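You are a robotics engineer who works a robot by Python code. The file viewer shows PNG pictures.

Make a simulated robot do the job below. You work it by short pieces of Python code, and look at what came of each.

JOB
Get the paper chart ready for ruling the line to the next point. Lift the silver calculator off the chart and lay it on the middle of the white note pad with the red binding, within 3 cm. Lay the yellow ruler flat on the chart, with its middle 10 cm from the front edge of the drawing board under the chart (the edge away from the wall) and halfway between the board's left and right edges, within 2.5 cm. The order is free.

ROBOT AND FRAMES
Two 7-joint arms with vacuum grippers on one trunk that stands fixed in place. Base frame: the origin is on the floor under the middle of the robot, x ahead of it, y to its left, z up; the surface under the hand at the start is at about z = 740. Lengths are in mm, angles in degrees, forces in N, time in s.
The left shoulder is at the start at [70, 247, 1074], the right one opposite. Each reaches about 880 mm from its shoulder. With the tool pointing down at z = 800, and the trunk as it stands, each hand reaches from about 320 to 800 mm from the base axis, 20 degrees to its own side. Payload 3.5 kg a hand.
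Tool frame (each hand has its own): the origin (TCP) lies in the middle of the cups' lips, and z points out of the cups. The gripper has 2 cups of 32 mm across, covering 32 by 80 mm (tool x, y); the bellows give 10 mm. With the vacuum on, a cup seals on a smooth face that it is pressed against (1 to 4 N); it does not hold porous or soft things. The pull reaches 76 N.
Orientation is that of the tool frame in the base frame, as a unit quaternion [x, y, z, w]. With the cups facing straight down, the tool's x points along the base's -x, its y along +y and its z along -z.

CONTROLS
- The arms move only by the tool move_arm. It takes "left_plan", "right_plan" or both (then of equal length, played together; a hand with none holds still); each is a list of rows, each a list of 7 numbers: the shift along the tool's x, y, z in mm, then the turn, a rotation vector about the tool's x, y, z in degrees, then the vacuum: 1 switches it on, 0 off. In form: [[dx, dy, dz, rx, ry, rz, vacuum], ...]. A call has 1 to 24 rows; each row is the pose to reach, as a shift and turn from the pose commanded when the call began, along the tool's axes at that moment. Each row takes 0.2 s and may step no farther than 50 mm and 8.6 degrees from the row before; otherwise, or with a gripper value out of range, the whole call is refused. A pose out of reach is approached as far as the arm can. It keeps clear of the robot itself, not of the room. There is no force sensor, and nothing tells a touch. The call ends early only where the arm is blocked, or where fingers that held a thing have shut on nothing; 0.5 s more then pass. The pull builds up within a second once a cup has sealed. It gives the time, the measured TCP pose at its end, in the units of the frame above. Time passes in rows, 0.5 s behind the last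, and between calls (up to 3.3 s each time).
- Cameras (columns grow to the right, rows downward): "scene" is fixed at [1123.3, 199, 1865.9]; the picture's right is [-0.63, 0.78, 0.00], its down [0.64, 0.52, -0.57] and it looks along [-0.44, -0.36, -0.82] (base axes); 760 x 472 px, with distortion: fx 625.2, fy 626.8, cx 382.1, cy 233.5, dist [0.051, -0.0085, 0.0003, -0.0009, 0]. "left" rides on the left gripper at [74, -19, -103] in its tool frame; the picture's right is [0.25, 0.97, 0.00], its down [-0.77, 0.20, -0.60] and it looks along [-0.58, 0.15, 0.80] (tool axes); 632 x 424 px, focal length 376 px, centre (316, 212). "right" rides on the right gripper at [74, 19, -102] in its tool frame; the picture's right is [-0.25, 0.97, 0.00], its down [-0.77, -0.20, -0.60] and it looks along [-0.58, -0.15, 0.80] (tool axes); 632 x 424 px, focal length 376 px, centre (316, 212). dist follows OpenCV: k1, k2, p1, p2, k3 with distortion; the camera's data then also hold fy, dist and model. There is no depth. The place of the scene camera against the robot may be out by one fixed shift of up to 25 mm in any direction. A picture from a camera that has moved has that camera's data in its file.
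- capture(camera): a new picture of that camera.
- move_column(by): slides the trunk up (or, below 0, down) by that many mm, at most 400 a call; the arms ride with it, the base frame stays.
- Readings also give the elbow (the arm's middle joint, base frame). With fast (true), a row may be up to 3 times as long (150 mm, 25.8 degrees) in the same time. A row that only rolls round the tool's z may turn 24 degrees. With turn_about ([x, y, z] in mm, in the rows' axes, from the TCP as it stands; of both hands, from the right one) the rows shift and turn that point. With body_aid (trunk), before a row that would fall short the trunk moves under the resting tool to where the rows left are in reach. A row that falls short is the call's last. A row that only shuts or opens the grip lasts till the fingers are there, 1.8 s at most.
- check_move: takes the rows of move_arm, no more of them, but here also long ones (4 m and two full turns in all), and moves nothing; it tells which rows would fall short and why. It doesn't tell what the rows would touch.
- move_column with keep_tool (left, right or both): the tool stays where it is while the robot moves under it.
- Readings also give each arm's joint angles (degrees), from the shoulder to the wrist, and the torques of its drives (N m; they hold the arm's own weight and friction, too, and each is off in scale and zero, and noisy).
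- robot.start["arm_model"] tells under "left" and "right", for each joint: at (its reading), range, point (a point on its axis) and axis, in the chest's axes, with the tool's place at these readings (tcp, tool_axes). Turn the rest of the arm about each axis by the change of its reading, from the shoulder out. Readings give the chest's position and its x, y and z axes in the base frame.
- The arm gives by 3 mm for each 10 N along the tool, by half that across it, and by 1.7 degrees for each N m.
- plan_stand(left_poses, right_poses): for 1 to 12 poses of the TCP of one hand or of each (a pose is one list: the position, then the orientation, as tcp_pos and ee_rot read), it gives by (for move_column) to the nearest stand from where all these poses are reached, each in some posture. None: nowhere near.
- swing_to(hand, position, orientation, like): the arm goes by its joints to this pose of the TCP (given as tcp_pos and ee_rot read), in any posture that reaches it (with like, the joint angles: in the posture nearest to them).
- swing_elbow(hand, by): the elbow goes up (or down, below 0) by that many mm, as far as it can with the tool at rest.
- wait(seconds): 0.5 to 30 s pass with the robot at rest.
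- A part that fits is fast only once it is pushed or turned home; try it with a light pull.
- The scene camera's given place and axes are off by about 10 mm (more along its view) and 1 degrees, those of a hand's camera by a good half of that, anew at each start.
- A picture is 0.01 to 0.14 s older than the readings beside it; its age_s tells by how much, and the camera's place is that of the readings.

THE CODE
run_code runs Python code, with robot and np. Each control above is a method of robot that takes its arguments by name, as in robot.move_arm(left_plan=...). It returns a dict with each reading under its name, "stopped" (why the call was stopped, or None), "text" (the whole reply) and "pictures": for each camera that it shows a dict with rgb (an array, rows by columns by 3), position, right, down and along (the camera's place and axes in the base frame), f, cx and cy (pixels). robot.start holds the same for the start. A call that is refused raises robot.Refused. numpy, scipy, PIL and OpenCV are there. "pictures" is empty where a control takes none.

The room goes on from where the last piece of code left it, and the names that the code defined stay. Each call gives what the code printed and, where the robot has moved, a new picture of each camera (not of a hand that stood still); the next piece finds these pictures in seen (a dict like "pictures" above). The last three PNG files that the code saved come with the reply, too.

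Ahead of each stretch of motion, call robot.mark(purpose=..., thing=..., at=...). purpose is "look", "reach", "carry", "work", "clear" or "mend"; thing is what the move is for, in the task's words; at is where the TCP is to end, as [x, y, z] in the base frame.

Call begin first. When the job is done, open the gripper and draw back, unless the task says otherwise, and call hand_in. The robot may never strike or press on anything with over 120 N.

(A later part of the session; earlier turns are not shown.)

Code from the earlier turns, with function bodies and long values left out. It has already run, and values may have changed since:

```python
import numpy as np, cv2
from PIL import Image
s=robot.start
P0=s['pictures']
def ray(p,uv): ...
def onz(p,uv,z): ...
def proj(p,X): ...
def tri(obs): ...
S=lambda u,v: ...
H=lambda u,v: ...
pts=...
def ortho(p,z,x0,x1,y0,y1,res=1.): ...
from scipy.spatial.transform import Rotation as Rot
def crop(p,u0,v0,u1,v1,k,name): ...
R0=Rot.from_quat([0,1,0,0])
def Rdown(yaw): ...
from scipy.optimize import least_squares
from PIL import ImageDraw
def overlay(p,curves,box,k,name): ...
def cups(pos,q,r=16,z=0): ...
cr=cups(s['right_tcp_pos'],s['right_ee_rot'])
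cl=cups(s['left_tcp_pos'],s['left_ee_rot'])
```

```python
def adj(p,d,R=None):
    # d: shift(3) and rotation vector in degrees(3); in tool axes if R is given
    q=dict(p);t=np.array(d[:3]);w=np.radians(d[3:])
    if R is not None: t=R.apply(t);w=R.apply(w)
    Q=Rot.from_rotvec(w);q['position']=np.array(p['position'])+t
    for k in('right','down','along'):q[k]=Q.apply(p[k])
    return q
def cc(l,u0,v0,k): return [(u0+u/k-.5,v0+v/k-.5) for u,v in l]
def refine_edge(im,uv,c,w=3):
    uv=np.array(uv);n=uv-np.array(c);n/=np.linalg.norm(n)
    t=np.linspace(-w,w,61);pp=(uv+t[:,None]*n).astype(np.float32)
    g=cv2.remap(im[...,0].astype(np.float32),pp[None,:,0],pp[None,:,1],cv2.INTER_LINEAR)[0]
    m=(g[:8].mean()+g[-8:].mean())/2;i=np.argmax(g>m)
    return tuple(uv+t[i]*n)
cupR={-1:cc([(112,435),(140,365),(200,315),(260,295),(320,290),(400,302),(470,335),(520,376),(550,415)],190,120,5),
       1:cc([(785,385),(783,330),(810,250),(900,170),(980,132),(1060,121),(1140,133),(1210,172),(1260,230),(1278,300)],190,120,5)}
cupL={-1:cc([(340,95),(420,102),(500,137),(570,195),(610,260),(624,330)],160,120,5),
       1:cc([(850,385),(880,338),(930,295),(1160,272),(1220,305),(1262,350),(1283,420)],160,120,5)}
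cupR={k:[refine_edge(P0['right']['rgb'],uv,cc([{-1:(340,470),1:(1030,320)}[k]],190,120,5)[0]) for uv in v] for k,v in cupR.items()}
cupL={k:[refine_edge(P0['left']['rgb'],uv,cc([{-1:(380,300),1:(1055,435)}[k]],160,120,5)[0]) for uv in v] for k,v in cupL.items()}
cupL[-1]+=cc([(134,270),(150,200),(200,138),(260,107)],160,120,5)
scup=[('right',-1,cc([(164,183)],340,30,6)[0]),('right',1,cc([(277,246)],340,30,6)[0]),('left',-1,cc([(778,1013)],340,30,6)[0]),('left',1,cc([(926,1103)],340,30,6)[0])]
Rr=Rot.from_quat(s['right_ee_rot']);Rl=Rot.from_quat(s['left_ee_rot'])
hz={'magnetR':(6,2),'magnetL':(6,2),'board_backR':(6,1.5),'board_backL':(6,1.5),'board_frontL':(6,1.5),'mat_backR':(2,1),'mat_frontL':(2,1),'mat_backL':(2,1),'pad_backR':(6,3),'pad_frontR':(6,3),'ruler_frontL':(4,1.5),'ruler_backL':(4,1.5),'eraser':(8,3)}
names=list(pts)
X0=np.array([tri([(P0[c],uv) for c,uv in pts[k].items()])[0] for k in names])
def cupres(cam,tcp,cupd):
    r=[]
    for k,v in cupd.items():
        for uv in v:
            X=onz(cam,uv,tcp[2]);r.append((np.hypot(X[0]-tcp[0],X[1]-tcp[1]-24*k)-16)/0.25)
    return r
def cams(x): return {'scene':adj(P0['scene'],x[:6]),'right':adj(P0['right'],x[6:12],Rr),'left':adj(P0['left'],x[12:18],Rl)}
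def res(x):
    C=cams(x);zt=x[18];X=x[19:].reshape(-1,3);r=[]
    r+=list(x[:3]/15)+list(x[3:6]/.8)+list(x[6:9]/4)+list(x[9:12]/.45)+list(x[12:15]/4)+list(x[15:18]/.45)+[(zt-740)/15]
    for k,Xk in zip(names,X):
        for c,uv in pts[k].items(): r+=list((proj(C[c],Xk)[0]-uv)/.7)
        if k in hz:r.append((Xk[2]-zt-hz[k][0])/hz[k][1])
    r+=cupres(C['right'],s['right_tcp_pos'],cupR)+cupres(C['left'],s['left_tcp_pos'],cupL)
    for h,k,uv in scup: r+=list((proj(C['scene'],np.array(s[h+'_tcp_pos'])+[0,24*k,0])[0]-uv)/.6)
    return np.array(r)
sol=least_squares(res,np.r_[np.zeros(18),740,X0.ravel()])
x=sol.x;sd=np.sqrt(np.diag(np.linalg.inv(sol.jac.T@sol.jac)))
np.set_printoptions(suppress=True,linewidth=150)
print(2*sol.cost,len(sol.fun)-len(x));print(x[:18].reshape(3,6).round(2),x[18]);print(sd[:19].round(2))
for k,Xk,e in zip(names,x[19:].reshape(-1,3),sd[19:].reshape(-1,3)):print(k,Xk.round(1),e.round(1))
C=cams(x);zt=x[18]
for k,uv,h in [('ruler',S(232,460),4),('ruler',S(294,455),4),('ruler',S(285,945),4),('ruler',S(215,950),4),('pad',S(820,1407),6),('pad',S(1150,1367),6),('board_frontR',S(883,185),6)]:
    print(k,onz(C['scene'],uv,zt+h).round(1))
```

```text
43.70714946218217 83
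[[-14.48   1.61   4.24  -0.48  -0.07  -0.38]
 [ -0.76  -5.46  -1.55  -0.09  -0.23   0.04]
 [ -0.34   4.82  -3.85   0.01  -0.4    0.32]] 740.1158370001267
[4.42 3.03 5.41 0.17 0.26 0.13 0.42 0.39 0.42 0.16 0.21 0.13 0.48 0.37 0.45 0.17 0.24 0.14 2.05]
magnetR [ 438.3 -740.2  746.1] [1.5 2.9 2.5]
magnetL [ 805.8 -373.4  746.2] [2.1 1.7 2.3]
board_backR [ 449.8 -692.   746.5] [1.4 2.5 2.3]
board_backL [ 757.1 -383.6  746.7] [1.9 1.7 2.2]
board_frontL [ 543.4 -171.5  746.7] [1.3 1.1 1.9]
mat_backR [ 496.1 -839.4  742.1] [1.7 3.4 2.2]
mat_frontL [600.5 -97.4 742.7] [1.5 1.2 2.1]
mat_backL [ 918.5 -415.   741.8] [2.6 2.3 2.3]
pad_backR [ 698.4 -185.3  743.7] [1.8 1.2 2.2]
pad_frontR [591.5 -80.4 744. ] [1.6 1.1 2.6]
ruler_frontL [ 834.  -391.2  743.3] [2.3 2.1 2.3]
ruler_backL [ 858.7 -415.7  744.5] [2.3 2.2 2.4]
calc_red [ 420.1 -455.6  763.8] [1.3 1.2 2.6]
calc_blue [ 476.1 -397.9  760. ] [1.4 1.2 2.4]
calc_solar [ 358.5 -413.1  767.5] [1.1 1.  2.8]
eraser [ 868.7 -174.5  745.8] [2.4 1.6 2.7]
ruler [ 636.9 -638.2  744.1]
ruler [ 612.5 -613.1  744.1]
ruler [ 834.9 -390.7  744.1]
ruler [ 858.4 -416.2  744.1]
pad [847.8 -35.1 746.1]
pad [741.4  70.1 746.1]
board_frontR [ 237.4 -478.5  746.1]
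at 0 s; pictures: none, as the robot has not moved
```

```python
AM=s['arm_model'];chest=np.array(s['chest position'])
def fk(h,q,allp=False):
    m=AM[h];R=Rot.identity();t=np.zeros(3);Ps=[]
    for a,p,q0,qi in zip(m['axis'],m['point'],m['at'],q):
        a=np.array(a)/np.linalg.norm(a);p=np.array(p);Ps.append(R.apply(p)+t)
        Q=Rot.from_rotvec(a*np.radians(qi-q0));t=t+R.apply(p-Q.apply(p));R=R*Q
    T=R.apply(m['tcp'])+t;RR=R*Rot.from_matrix(np.array(m['tool_axes']).T)
    return (T,RR,Ps) if allp else (T,RR)
from scipy.optimize import minimize
sh=np.array(AM['right']['point'][1])
for q4 in (2,5,10,15,20,30,40):
    print(q4,[round(np.linalg.norm(fk('right',[90,0,0,q4,q5,0,0],True)[2][5]-sh),1) for q5 in(-84,-60,-30,0,30,60,84)])
def rows_from(pos0,R0_,poses,vac):
    out=[]
    for i,(p,R) in enumerate(poses):
        v=vac[i] if hasattr(vac,'__len__') else vac
        out.append([*map(float,R0_.inv().apply(np.array(p)-pos0)),*map(float,(R0_.inv()*R).as_rotvec(degrees=True)),int(v)])
    return out
rc=np.array([735.6,-514.5]);ru=np.array([221.8,222.2]);ru/=np.linalg.norm(ru)
for t in (0,-40,-80,-110,-135):
    p=[*(rc+t*ru),744]
    print(t,np.round(p),np.hypot(p[0]-71.7,p[1]+246.7),robot.plan_stand(right_poses=[[*p,*Rdown(-45).as_quat()]])['text'])
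    print(robot.check_move(right_plan=rows_from(np.array(s['right_tcp_pos']),Rr,[(p,Rdown(-45))],0))['text'])
```

```text
2 [np.float64(627.1), np.float64(656.5), np.float64(682.6), np.float64(692.0), np.float64(682.7), np.float64(656.7), np.float64(627.3)]
5 [np.float64(628.2), np.float64(657.6), np.float64(683.7), np.float64(693.0), np.float64(683.8), np.float64(657.8), np.float64(628.4)]
10 [np.float64(629.2), np.float64(658.5), np.float64(684.5), np.float64(693.8), np.float64(684.6), np.float64(658.6), np.float64(629.4)]
15 [np.float64(629.0), np.float64(658.1), np.float64(683.9), np.float64(693.2), np.float64(684.0), np.float64(658.2), np.float64(629.2)]
20 [np.float64(627.7), np.float64(656.5), np.float64(682.1), np.float64(691.3), np.float64(682.2), np.float64(656.6), np.float64(627.8)]
30 [np.float64(621.5), np.float64(649.6), np.float64(674.6), np.float64(683.5), np.float64(674.7), np.float64(649.8), np.float64(621.7)]
40 [np.float64(610.8), np.float64(637.9), np.float64(662.0), np.float64(670.6), np.float64(662.1), np.float64(638.0), np.float64(611.0)]
0 [ 736. -514.  744.] 715.8771193438158 by: None
right hand would fall short: row 1 (row 1: the arm is stretched; short by 41.0 mm and 4.0 degrees; no clear posture reaches the last pose from here; with body_aid the robot looks for a place from which the rows are in reach)
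-40 [ 707. -543.  744.] 701.2280237506607 by: None
right hand would fall short: row 1 (row 1: the arm is stretched; short by 25.0 mm and 2.0 degrees; no clear posture reaches the last pose from here; it does with the tool turned by [0.0, -30.0, 0.0] degrees about the base axes; with body_aid the robot looks for a place from which the rows are in reach)
-80 [ 679. -571.  744.] 688.5938081238564 by: None
right hand would fall short: row 1 (row 1: the arm is stretched; short by 10.0 mm and 1.0 degrees; the last pose is in reach with the trunk moved by -50.0 mm; with body_aid the robot looks for a place from which the rows are in reach)
-110 [ 658. -592.  744.] 680.5085973420596 by: None
every row is in reach
-135 [ 640. -610.  744.] 674.7165205586292 by: None
every row is in reach
at 0 s; pictures: scene
```

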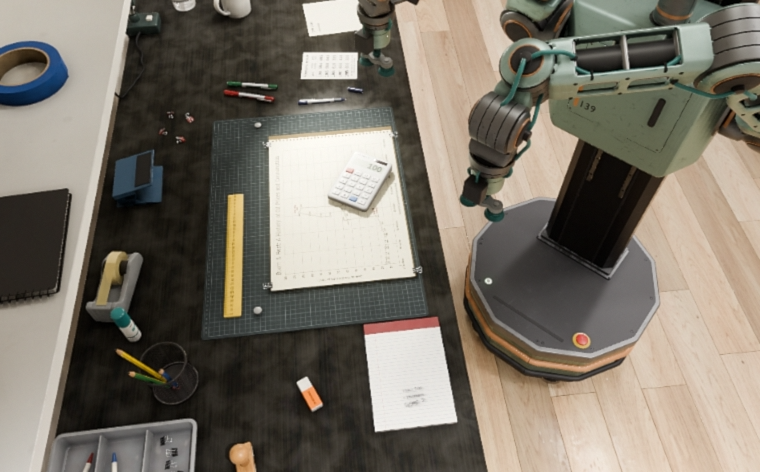

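```python
def onplane(p,uv,P,n):
    o,d=ray(p,uv);return o+d*((np.array(P)-o)@n)/(d@n)
f0=dict(zip(['s1','s2','s3','s4','d1','d2','d3','d4','MR','M-','M+','7','8','9','/','4','5','6','x','1','2','3','-','0','.','=','+'],
 cc([(437,213),(634,101),(657,148),(460,259),(246,427),(668,190),(719,298),(303,529),(503,565),(615,506),(735,446),(437,700),(548,646),(661,592),(776,537),(482,778),(589,725),(701,675),(811,617),(524,851),(629,801),(737,750),(845,688),(563,920),(667,874),(773,820),(880,773)],240,0,6)))
a=np.radians(12);cu=np.array([np.cos(a),np.sin(a),0]);cv_=np.array([-np.sin(a),np.cos(a),0])
for sl in (0,4.5):
    n=np.array([0,0,np.cos(np.radians(sl))])+cu*np.sin(np.radians(sl));Pc=[358.5,-413.1,767.5]
    F={k:onplane(C['right'],uv,Pc,n) for k,uv in f0.items()}
    dc=(F['d1']+F['d2']+F['d3']+F['d4'])/4
    print(sl,dc,np.degrees(np.arctan2(*(F['d2']-F['d1'])[[1,0]]))-90,np.degrees(np.arctan2(*(F['0']-F['7'])[[1,0]])),np.degrees(np.arctan2(*(F['+']-F['/'])[[1,0]])))
    print({k:(round(float((v-dc)@cu),1),round(float((v-dc)@cv_),1)) for k,v in F.items()})
    for k,uv in zip(['top','top','left','left','right','right','bot','keytop','keytop'],cc([(300,210),(560,66),(200,480),(440,880),(745,160),(940,640),(760,905),(378,585),(725,410)],240,0,6)):
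        v=onplane(C['right'],uv,Pc,n)-dc;print(k,round(v@cu,1),round(v@cv_,1),end='; ')
    print()
Image.fromarray(ortho(C['right'],764,320,530,-520,-320,.2)).save('a.png')
crop(P0['left'],0,165,60,225,16,'b.png')
crop(P0['scene'],205,185,265,325,9,'c.png')
```

```text
0 [ 382.4290767  -430.10998733  767.5       ] 13.282607709514565 13.508342356073852 12.858574760979382
{'s1': (-23.2, 4.4), 's2': (-23.8, 38.1), 's3': (-16.3, 38.6), 's4': (-15.6, 4.6), 'd1': (-8.4, -38.3), 'd2': (-10.1, 37.8), 'd3': (8.0, 38.7), 'd4': (10.5, -38.1), 'MR': (31.2, -10.8), 'M-': (30.6, 10.4), 'M+': (30.5, 32.1), '7': (47.7, -31.8), '8': (47.6, -10.1), '9': (47.6, 11.3), '/': (47.6, 32.5), '4': (64.6, -31.3), '5': (64.0, -9.8), '6': (64.4, 11.6), 'x': (63.3, 32.7), '1': (81.1, -30.8), '2': (80.6, -9.5), '3': (80.3, 11.9), '-': (78.1, 33.3), '0': (97.3, -30.5), '.': (97.3, -9.2), '=': (96.0, 12.5), '+': (96.0, 33.2)}
top -33.2 -14.3; top -33.1 30.2; left -4.4 -49.4; left 79.4 -47.4; right -8.7 50.0; right 77.3 51.2; bot 111.0 3.8; keytop 24.7 -31.4; keytop 24.4 32.9; 
4.5 [ 382.88120955 -430.21123517  765.90307974] 13.305734419250072 12.562192710561211 12.697544674846727
{'s1': (-23.7, 4.7), 's2': (-24.3, 38.3), 's3': (-16.6, 38.8), 's4': (-16.0, 4.8), 'd1': (-8.6, -38.3), 'd2': (-10.3, 37.9), 'd3': (8.2, 38.8), 'd4': (10.8, -38.5), 'MR': (32.2, -11.2), 'M-': (31.6, 10.2), 'M+': (31.5, 32.2), '7': (49.3, -32.7), '8': (49.2, -10.7), '9': (49.3, 11.1), '/': (49.3, 32.5), '4': (67.0, -32.5), '5': (66.5, -10.6), '6': (66.9, 11.2), 'x': (65.7, 32.7), '1': (84.5, -32.3), '2': (84.0, -10.4), '3': (83.7, 11.4), '-': (81.3, 33.3), '0': (101.7, -32.2), '.': (101.7, -10.3), '=': (100.3, 11.9), '+': (100.4, 33.1)}
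top -33.8 -14.0; top -33.7 30.4; left -4.5 -49.5; left 82.7 -49.1; right -8.9 50.2; right 80.5 51.5; bot 116.5 2.9; keytop 25.4 -31.9; keytop 25.2 32.9;
at 0 s; pictures: a.png, b.png, c.png
```

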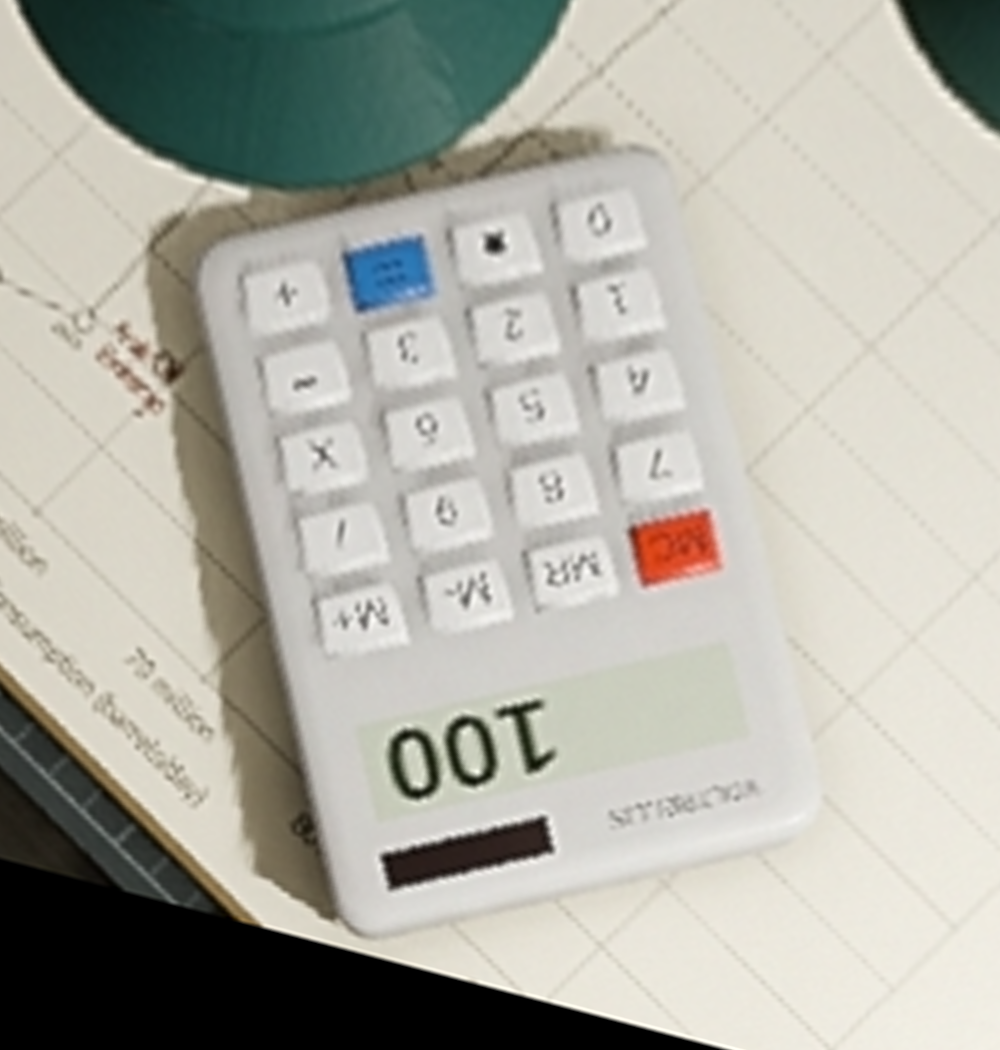

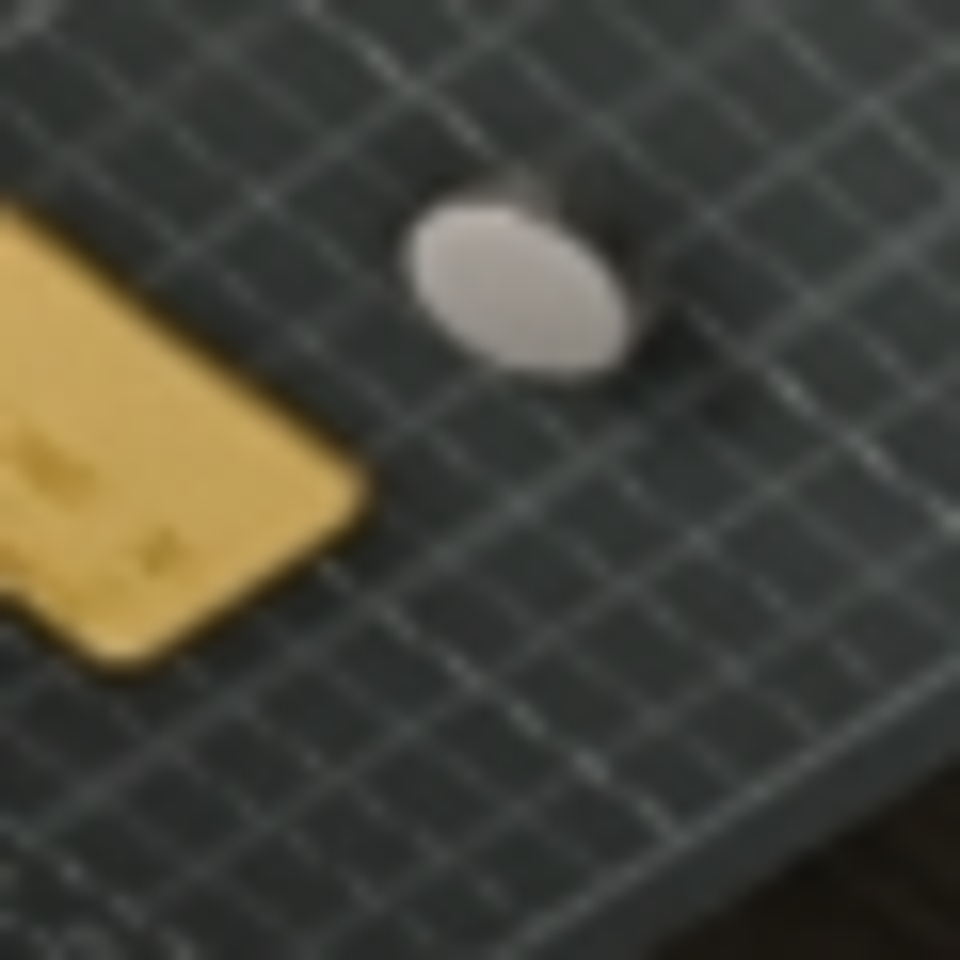

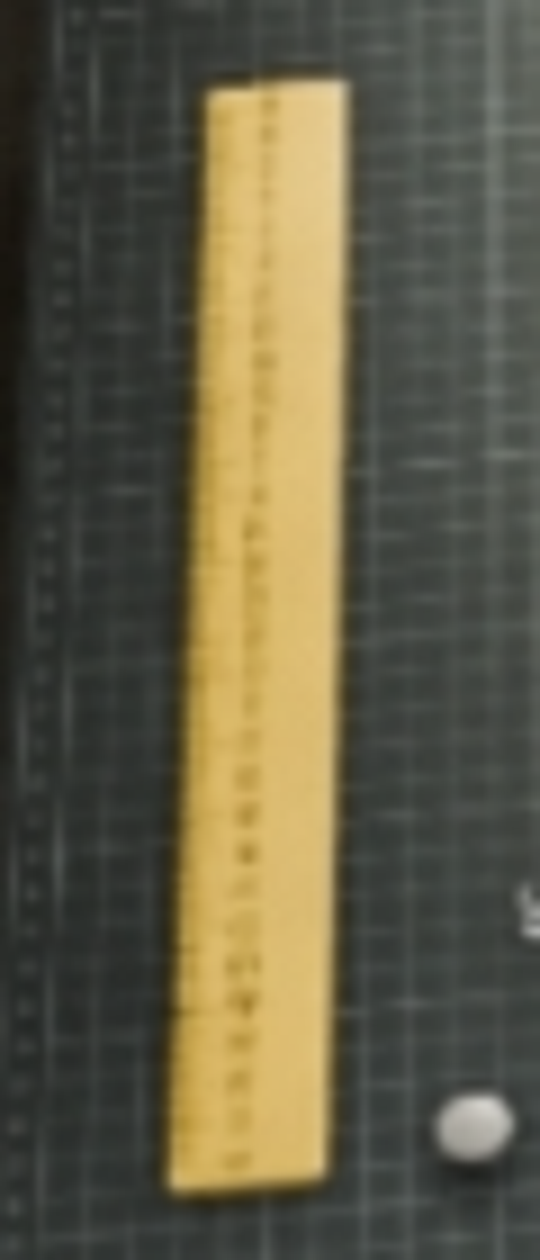

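```python
from scipy.spatial.transform import Slerp
last=dict(s)
def pose(h): return np.array(last[h+'_tcp_pos'],float),Rot.from_quat(last[h+'_ee_rot'])
def ease(n):
    t=np.arange(1,n+1)/n;return t*t*(3-2*t)
def line(p0,Ra,p1,Rb,n):
    sl=Slerp([0,1],Rot.concatenate([Ra,Rb]))
    return [(p0+(np.array(p1)-p0)*e,sl(min(e,1))) for e in ease(n)]
def show(r):
    global last
    last=r;print(r['stopped'],r['text'])
yawc=12.7;slope=4.0
Rg=Rot.from_euler('z',yawc,degrees=True)*Rot.from_euler('y',slope,degrees=True)*R0
g=np.array([382.,-430.2,766]);hov=g-Rg.apply([0,0,60])
print(hov,Rg.apply([0,0,1]))
robot.mark(purpose='reach',thing='silver calculator',at=g.tolist())
show(robot.move_column(by=-100))
pr,Rr_=pose('right');pl,Rl_=pose('left')
n=10
rp=rows_from(pr,Rr_,line(pr,Rr_,hov,Rg,n),0)
lp=rows_from(pl,Rl_,line(pl,Rl_,[480,220,pl[2]],Rl_,n),0)
ck=robot.check_move(left_plan=lp,right_plan=rp);print(ck['text'])
if 'every row' in ck['text'] and 'short' not in ck['text']:
    show(robot.move_arm(left_plan=lp,right_plan=rp))
```

```text
[ 386.08299099 -429.27985824  825.85384302] [-0.06804985 -0.0153357  -0.99756405]
None t: 1.8
left_tcp_pos: [524.1, -64.3, 953.5]
left_ee_rot: [-0.001, 1.0, 0.0, 0.0]
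left_joint angles: [139.8, -14.1, 51.7, 70.6, 55.4, -61.7, -2.7]
left_joint torques: [16.01, 11.91, 3.31, -5.51, -0.04, 0.01, -0.12]
left_elbow: [302.6, 136.6, 1221.7]
right_tcp_pos: [352.8, -421.6, 941.5]
right_ee_rot: [0.0, 1.0, 0.0, -0.001]
right_joint angles: [164.8, -10.1, -49.0, 125.8, -27.5, -48.0, -26.0]
right_joint torques: [10.79, -1.47, -2.28, -6.5, 0.0, -0.01, -0.06]
right_elbow: [183.1, -209.5, 1310.8]
trunk travel left (down, up): [-470.0, 370.0]
chest position: [-0.4, 0.1, 973.7]
chest axes: [[1.0, 0.0, 0.0001], [0.0, 1.0, 0.0], [-0.0001, 0.0, 1.0]]
every row is in reach
None t: 4.2
left_tcp_pos: [482.1, 219.5, 955.5]
left_ee_rot: [0.0, 1.0, -0.001, 0.0]
left_joint angles: [153.2, 23.6, 40.3, 107.4, 57.9, -48.3, -17.9]
left_joint torques: [13.32, -3.53, 5.72, -5.09, 0.13, -0.1, -0.21]
left_elbow: [240.0, 369.8, 1262.5]
right_tcp_pos: [386.4, -428.7, 825.2]
right_ee_rot: [-0.112, 0.993, -0.004, -0.034]
right_joint angles: [147.2, -3.8, -43.3, 124.2, -25.7, -32.7, -36.4]
right_joint torques: [15.29, -2.19, -2.73, -5.07, 0.11, -0.03, 0.0]
right_elbow: [285.1, -244.7, 1261.7]
left joints allow a turn about the tool's z of: [170.0, -190.0]
right joints allow a turn about the tool's z of: [210.0, -140.0]
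trunk travel left (down, up): [-470.0, 370.0]
chest position: [-0.3, 0.2, 973.6]
chest axes: [[1.0, 0.0, 0.0001], [0.0, 1.0, -0.0001], [-0.0001, 0.0001, 1.0]]
at 4 s; pictures: scene, right, left
```

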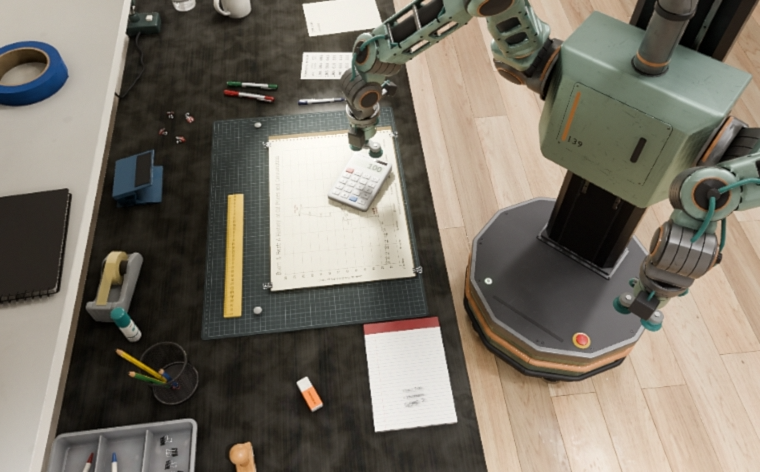

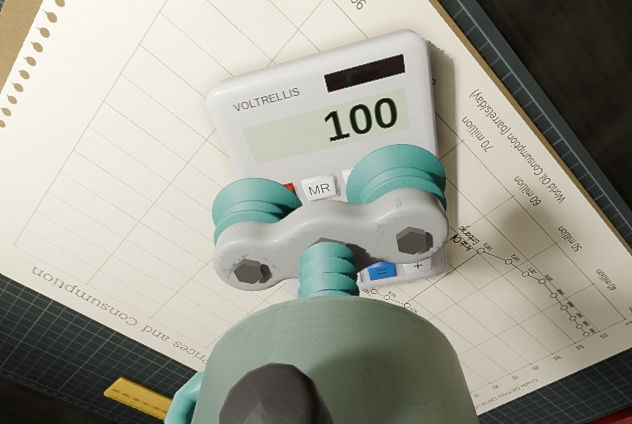

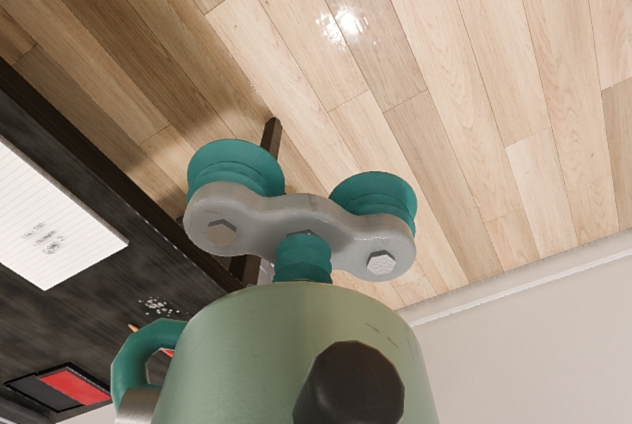

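```python
P1=dict(seen);r1=last
def rcam(p,r,xx=None): return adj(p,(x if xx is None else xx)[6:12],Rot.from_quat(r['right_ee_rot']))
c1=rcam(P1['right'],r1)
overlay(c1,cups(g,Rg.as_quat())+[[v] for v in F.values()],(190,10,470,290),5,'a.png')
crop(P1['right'],0,0,632,424,2,'b.png')
crop(P1['right'],90,360,190,424,12,'c.png')
```

```text
at 4 s; pictures: a.png, b.png, c.png
```

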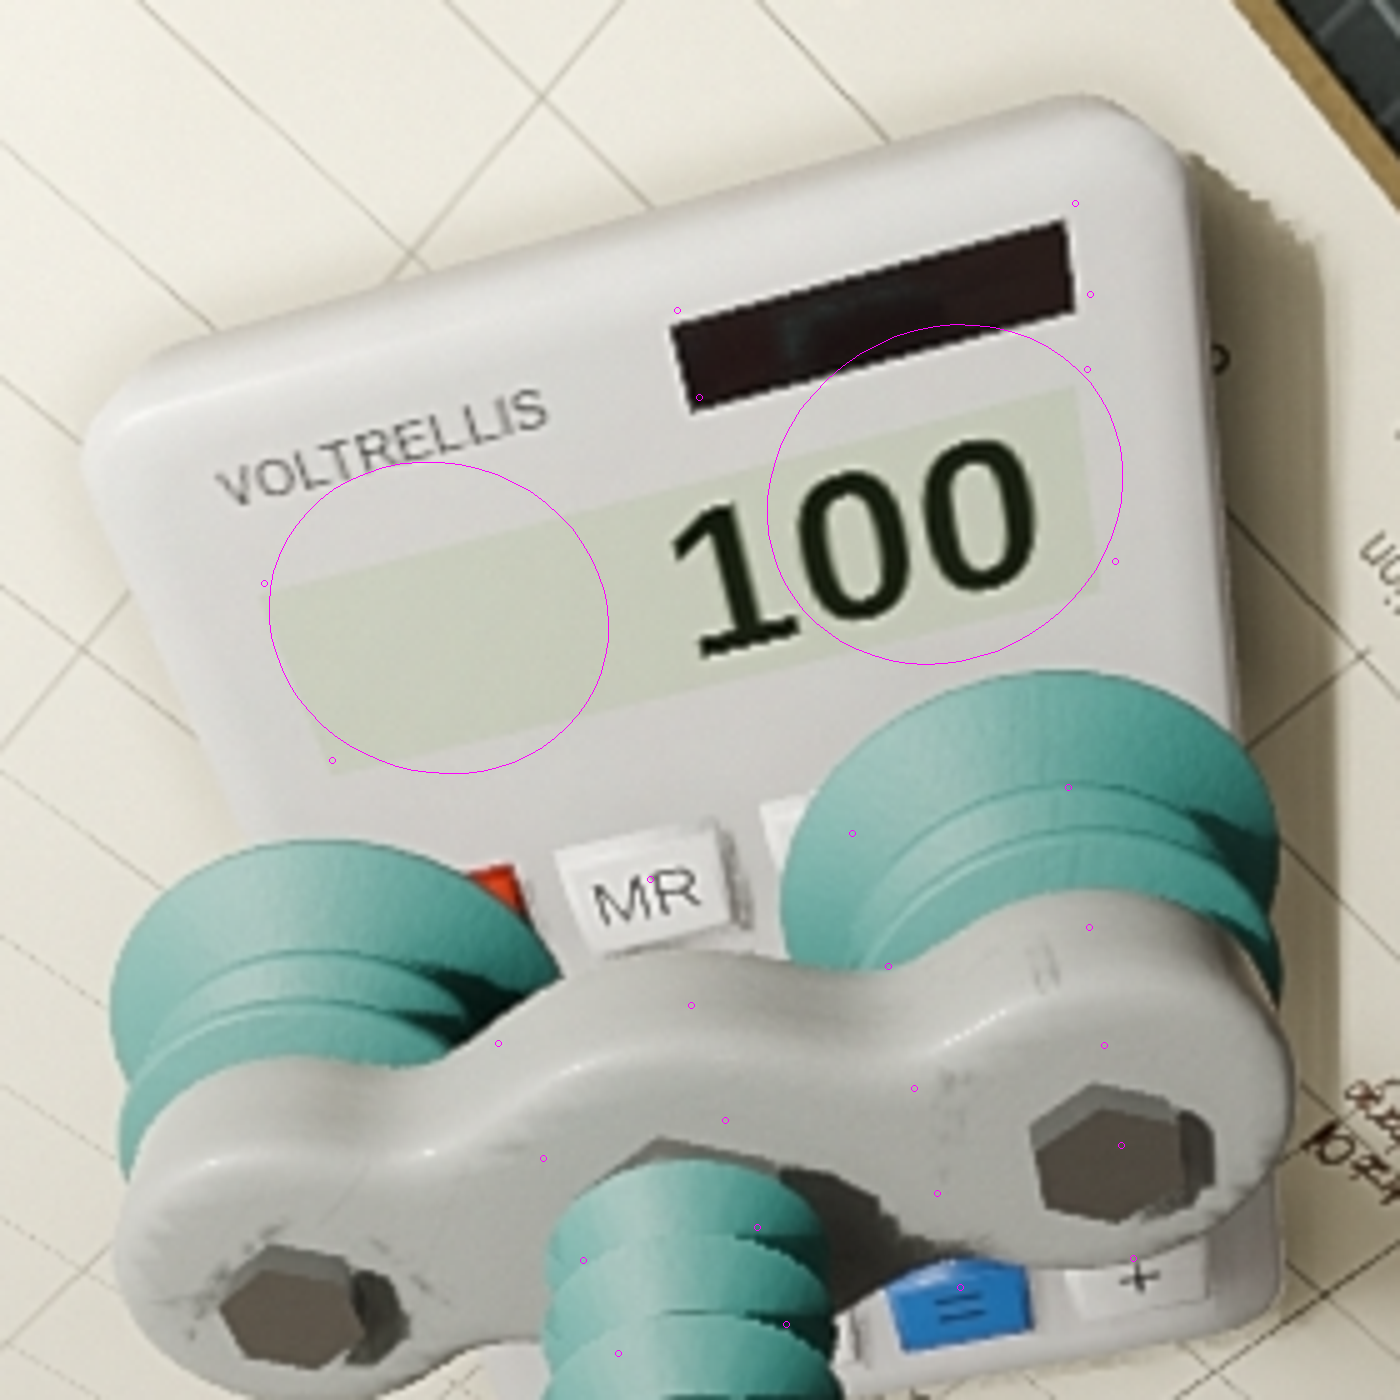

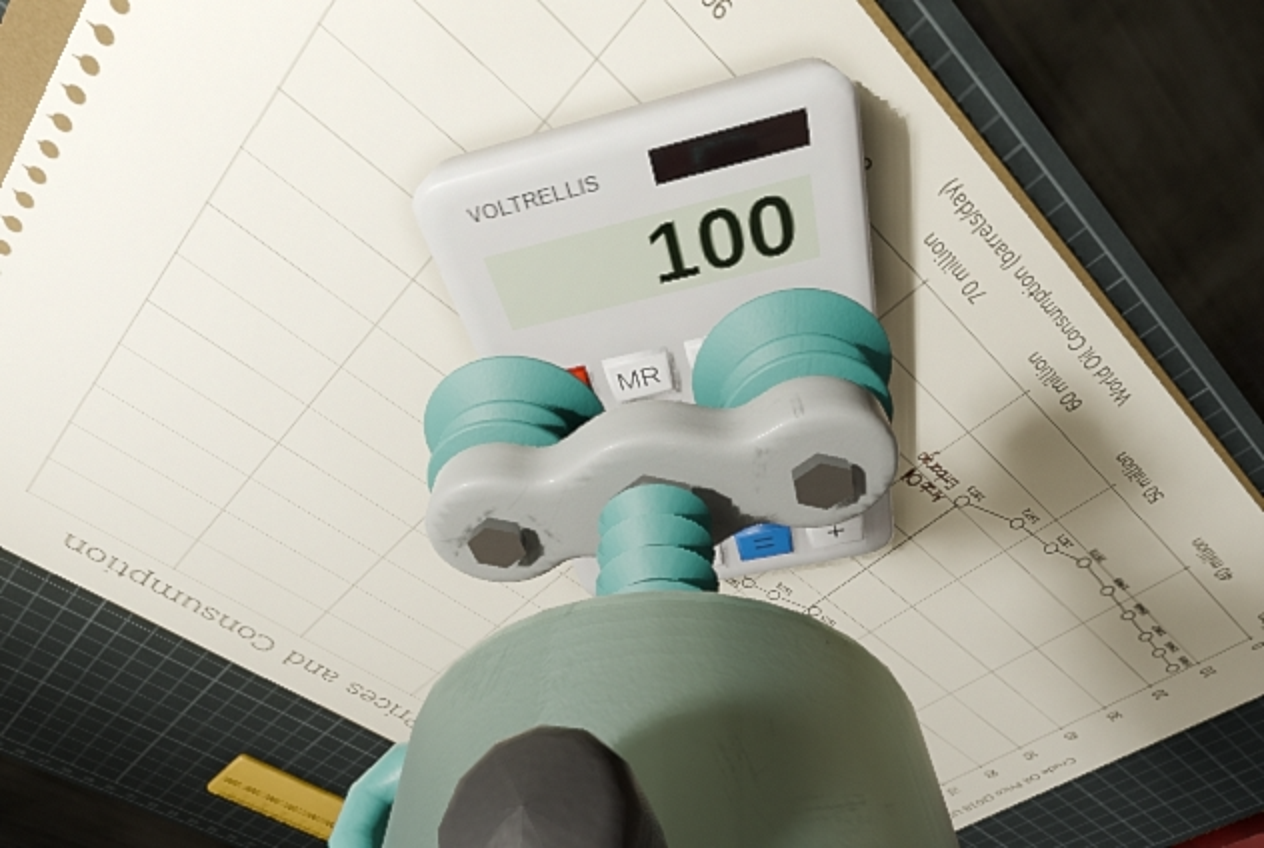

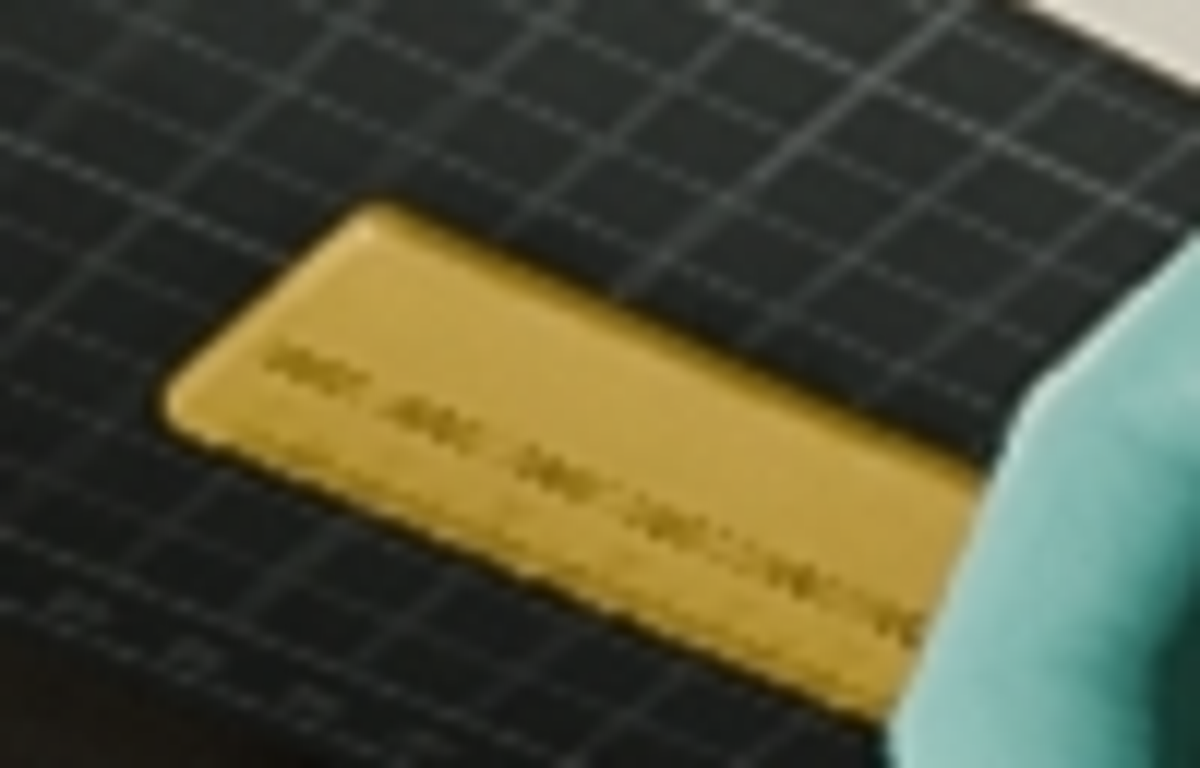

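```python
f1=dict(zip(['s1','s2','s3','s4','d1','d2','d3','d4','MR','=','+'],cc([(669,325),(1064,220),(1076,312),(692,413),(259,594),(1075,387),(1099,590),(331,777),(648,896),(959,1308),(1140,1277)],190,10,5)))
for k in f1: print(k,*tri([(C['right'],f0[k]),(c1,f1[k])]))
print('circle',*tri([(C['right'],cc([(1103,691)],240,0,6)[0]),(c1,H(961,501))]))
print('circle',*tri([(C['right'],H(884,238)),(c1,H(1016,523))]))
print('corner',*tri([(C['right'],H(351,332)),(c1,H(27,490))]))
print('corner',*tri([(C['right'],H(1060,287)),(c1,H(1250,640))]))
for uv in cc([(375,222),(155,418)],90,360,12):print(onz(c1,uv,744))
print(tri([(C['scene'],S(294,455)),(c1,cc([(375,222)],90,360,12)[0])]))
print(tri([(C['scene'],S(232,460)),(c1,cc([(155,418)],90,360,12)[0])]))
cl1=adj(P1['left'],x[12:18],Rot.from_quat(r1['left_ee_rot']))
print(tri([(C['scene'],S(1150,1367)),(cl1,(128,244))]),tri([(C['scene'],S(820,1407)),(cl1,(44,290))]))
crop(P1['left'],0,120,160,310,7,'a.png')
crop(P0['left'],170,60,370,190,7,'b.png')
crop(P0['right'],520,100,632,300,7,'c.png')
```

```text
s1 [ 359.62992814 -431.01974195  766.44448408] [0.7, 0.7]
s2 [ 352.7384476  -397.68971715  763.05998463] [0.6, 0.6]
s3 [ 360.29711005 -395.71816032  762.52002645] [0.8, 0.8]
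s4 [ 365.69202549 -429.06681013  771.91877748] [0.7, 0.7]
d1 [ 379.97160905 -467.97292104  775.64198077] [0.0, 0.0]
d2 [ 366.26207598 -395.41851351  764.1759563 ] [0.8, 0.8]
d3 [ 383.8503297  -391.31438519  766.21218154] [1.5, 1.5]
d4 [ 398.2198213  -463.96932481  775.1217294 ] [0.1, 0.1]
MR [ 413.92522111 -434.24344453  771.26062195] [0.4, 0.4]
= [ 475.33261826 -398.42271187  764.81888646] [0.6, 0.6]
+ [ 471.06176669 -377.66545562  764.63741709] [0.3, 0.3]
circle [ 474.44826546 -334.12654044  747.15516853] [0.7, 0.7]
circle [ 484.21678689 -314.64153205  746.97422067] [0.6, 0.6]
corner [ 461.564922   -629.53785919  750.68402627] [0.7, 0.7]
corner [ 542.31005146 -216.26848894  746.08449019] [0.8, 0.8]
[ 615.9904866 -612.9980868  744.       ]
[ 641.07883566 -638.08187617  744.        ]
(array([ 613.31980838, -611.55910717,  745.84609573]), [0.2, 0.2])
(array([ 637.88486221, -636.31092255,  746.07672119]), [0.3, 0.3])
(array([740.30542493,  69.22732967, 743.12524566]), [0.6, 0.6]) (array([847.10459806, -36.33613338, 744.35344501]), [0.9, 0.9])
at 4 s; pictures: a.png, b.png, c.png
```

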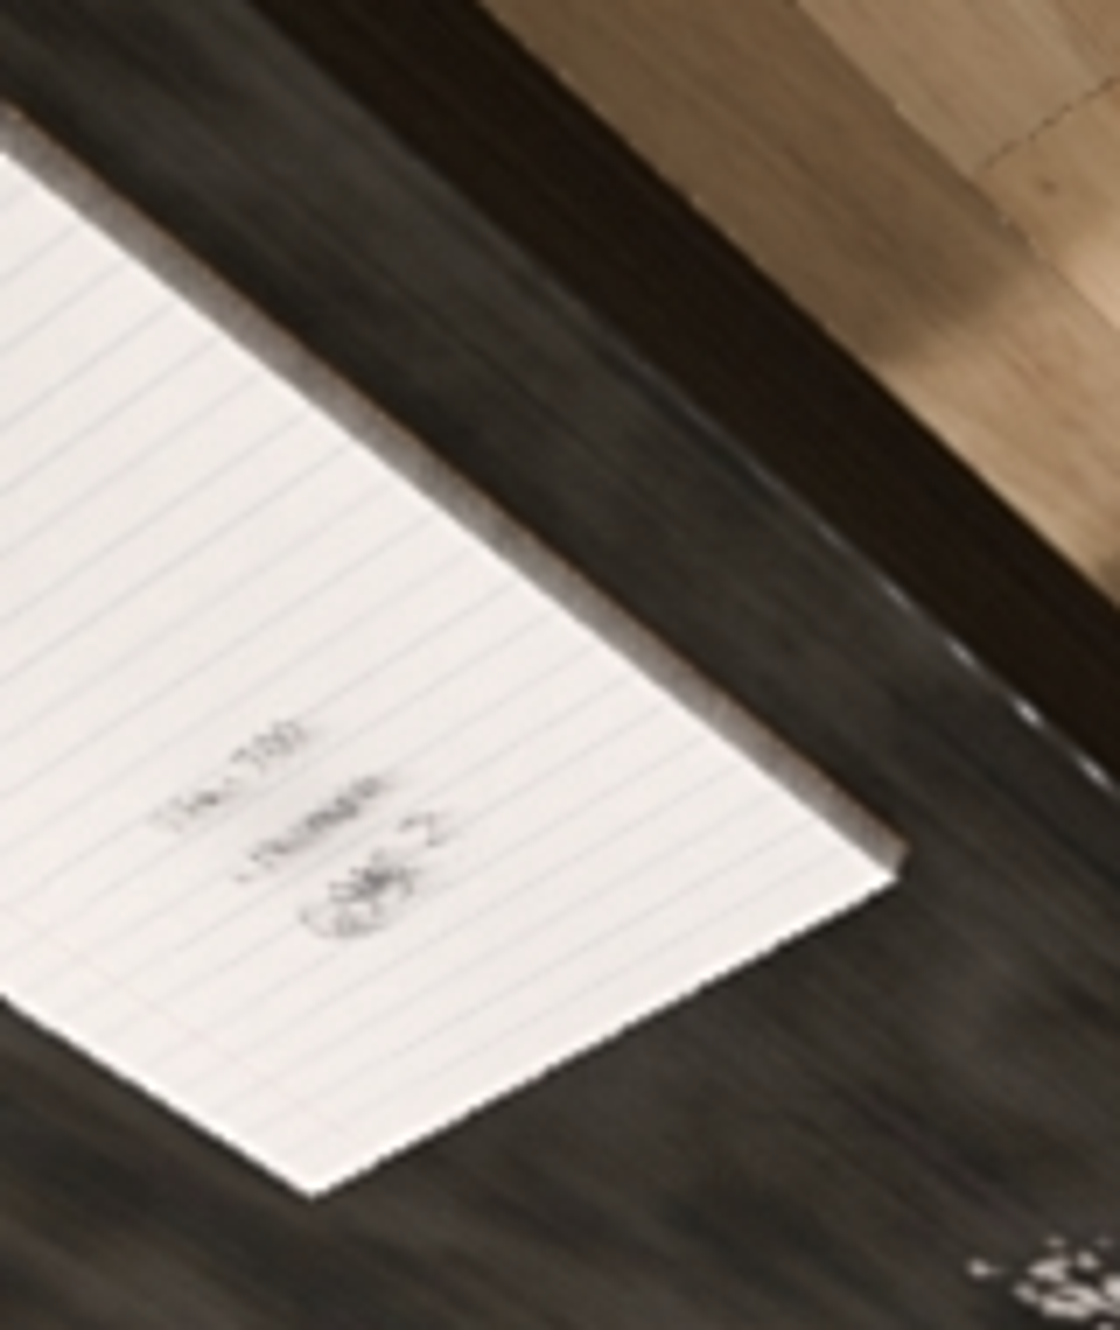

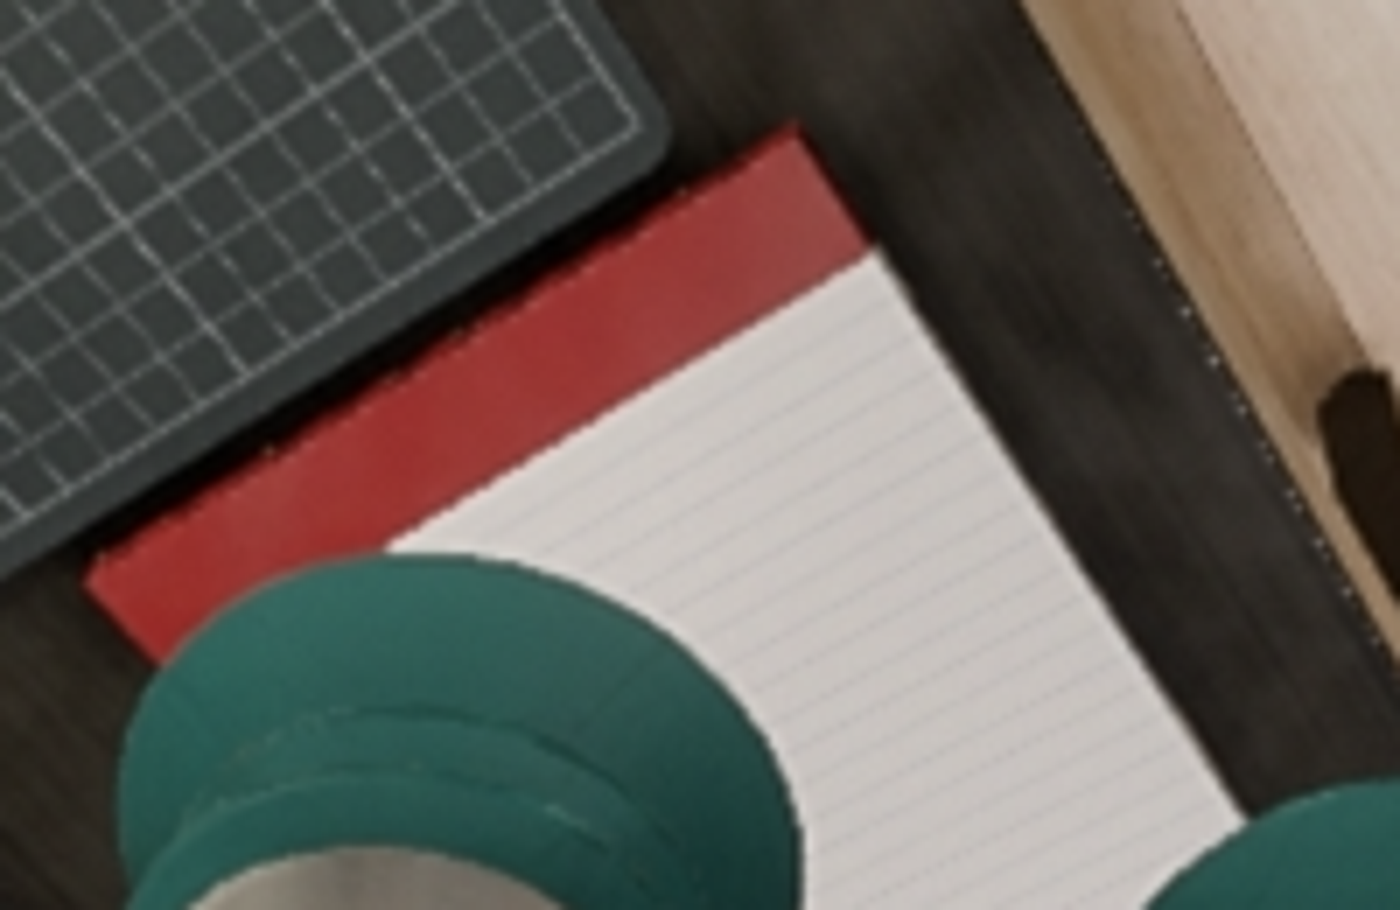

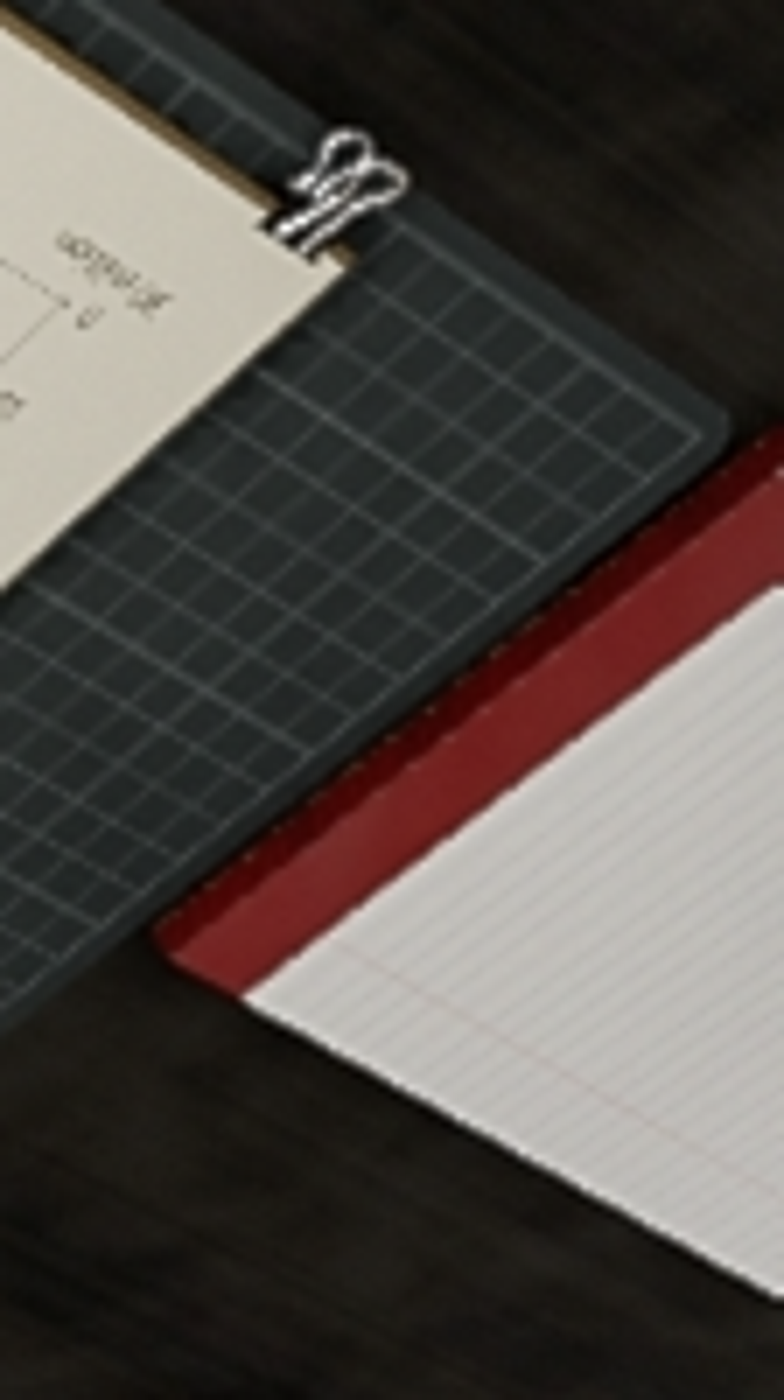

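```python
top=onz(cl1,cc([(897,880)],0,120,7)[0],747)
for h in (4,6,8,10):print(h,(proj(cl1,top-[0,0,h])[0]-[0,120]+.5)*7)
g=np.array([382.3,-430.5,765.3]);gp=g+Rg.apply([0,0,4])
pr,Rr_=pose('right')
robot.mark(purpose='reach',thing='silver calculator',at=gp.tolist())
ps=[(pr+(gp-pr)*e,Rg) for e in (.15,.42,.68,.85,.95,1)]
show(robot.move_arm(right_plan=rows_from(pr,Rr_,ps,[0,0,0,0,1,1])))
```

```text
4 [906.66685925 863.15005986]
6 [911.54331023 854.87660652]
8 [916.38380678 846.66415394]
10 [921.18874509 838.51202995]
None t: 5.6
left_tcp_pos: [480.4, 221.2, 954.2]
left_ee_rot: [0.0, 1.0, -0.001, 0.0]
left_joint angles: [153.1, 23.5, 40.3, 107.3, 57.9, -48.3, -17.8]
left_joint torques: [13.03, -2.83, 5.77, -4.91, 0.02, -0.02, -0.14]
left_elbow: [244.1, 371.4, 1262.0]
right_tcp_pos: [384.3, -430.4, 764.8]
right_ee_rot: [-0.11, 0.993, -0.004, -0.032]
right_joint angles: [139.5, -0.1, -40.8, 125.0, -24.5, -23.1, -37.0]
right_joint torques: [-12.76, 9.65, 6.97, 10.42, -0.2, -0.28, -0.06]
right_elbow: [318.9, -268.3, 1233.4]
right joints allow a turn about the tool's z of: [210.0, -140.0]
trunk travel left (down, up): [-470.0, 370.0]
chest position: [-0.3, 0.9, 974.4]
chest axes: [[1.0, 0.0001, 0.0003], [-0.0001, 1.0, -0.0012], [-0.0003, 0.0012, 1.0]]
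at 6 s; pictures: scene, right
```

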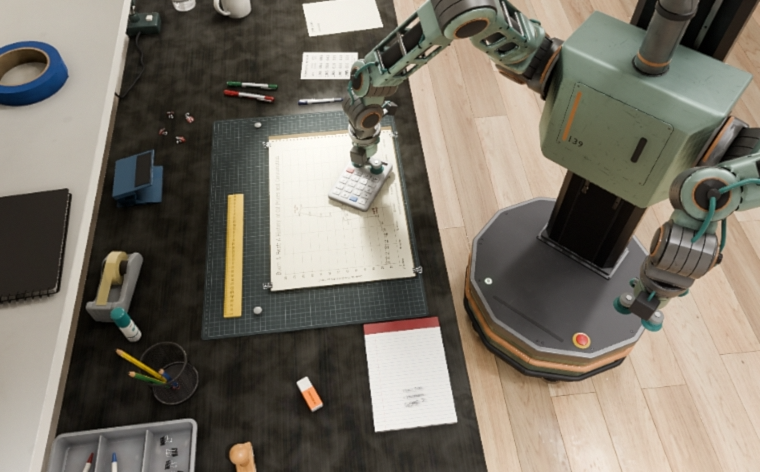

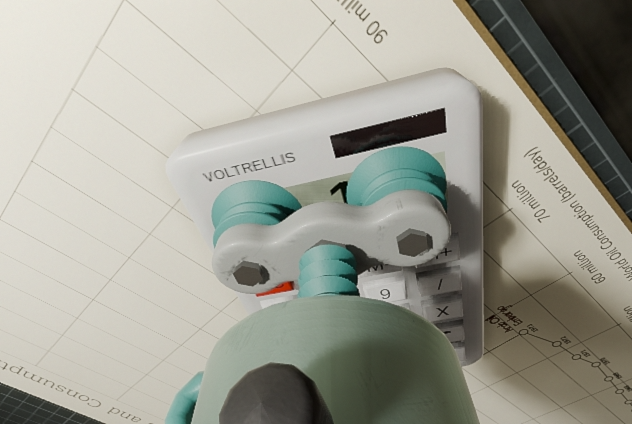

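```python
P2=dict(seen);r2=last;c2=rcam(P2['right'],r2)
def jac(h,q):
    J=[];T,_=fk(h,q)
    for i in range(7):
        qq=np.array(q,float);qq[i]+=.01;J.append((fk(h,qq)[0]-T)/np.radians(.01)/1000)
    return np.array(J)
def force(ra,rb):
    J=jac('right',rb['right_joint angles']);d=np.array(rb['right_joint torques'])-ra['right_joint torques']
    f=np.linalg.lstsq(J,d,rcond=None)[0];return f.round(1),(d-J@f).round(2)
print(force(r1,r2))
for r in (s,r1,r2):
    print(np.array(r['chest axes']).T@fk('right',r['right_joint angles'])[0]+r['chest position'],r['right_tcp_pos'])
overlay(c2,cups(r2['right_tcp_pos'],r2['right_ee_rot'])+[[v] for v in F.values()],(190,60,470,340),5,'a.png')
crop(P1['right'],190,60,470,340,5,'b.png')
```

```text
(array([ -9.1,   2.7, -82.9]), array([-0.2 , -0.78, -0.02,  0.35,  0.19,  0.68, -0.06]))
[ 355.2198457  -421.98444829 1041.26920499] [353.9, -423.2, 1041.5]
[ 386.21641349 -429.13647862  824.55938285] [386.4, -428.7, 825.2]
[ 382.48161818 -430.57723732  765.06930697] [384.3, -430.4, 764.8]
at 6 s; pictures: a.png, b.png
```

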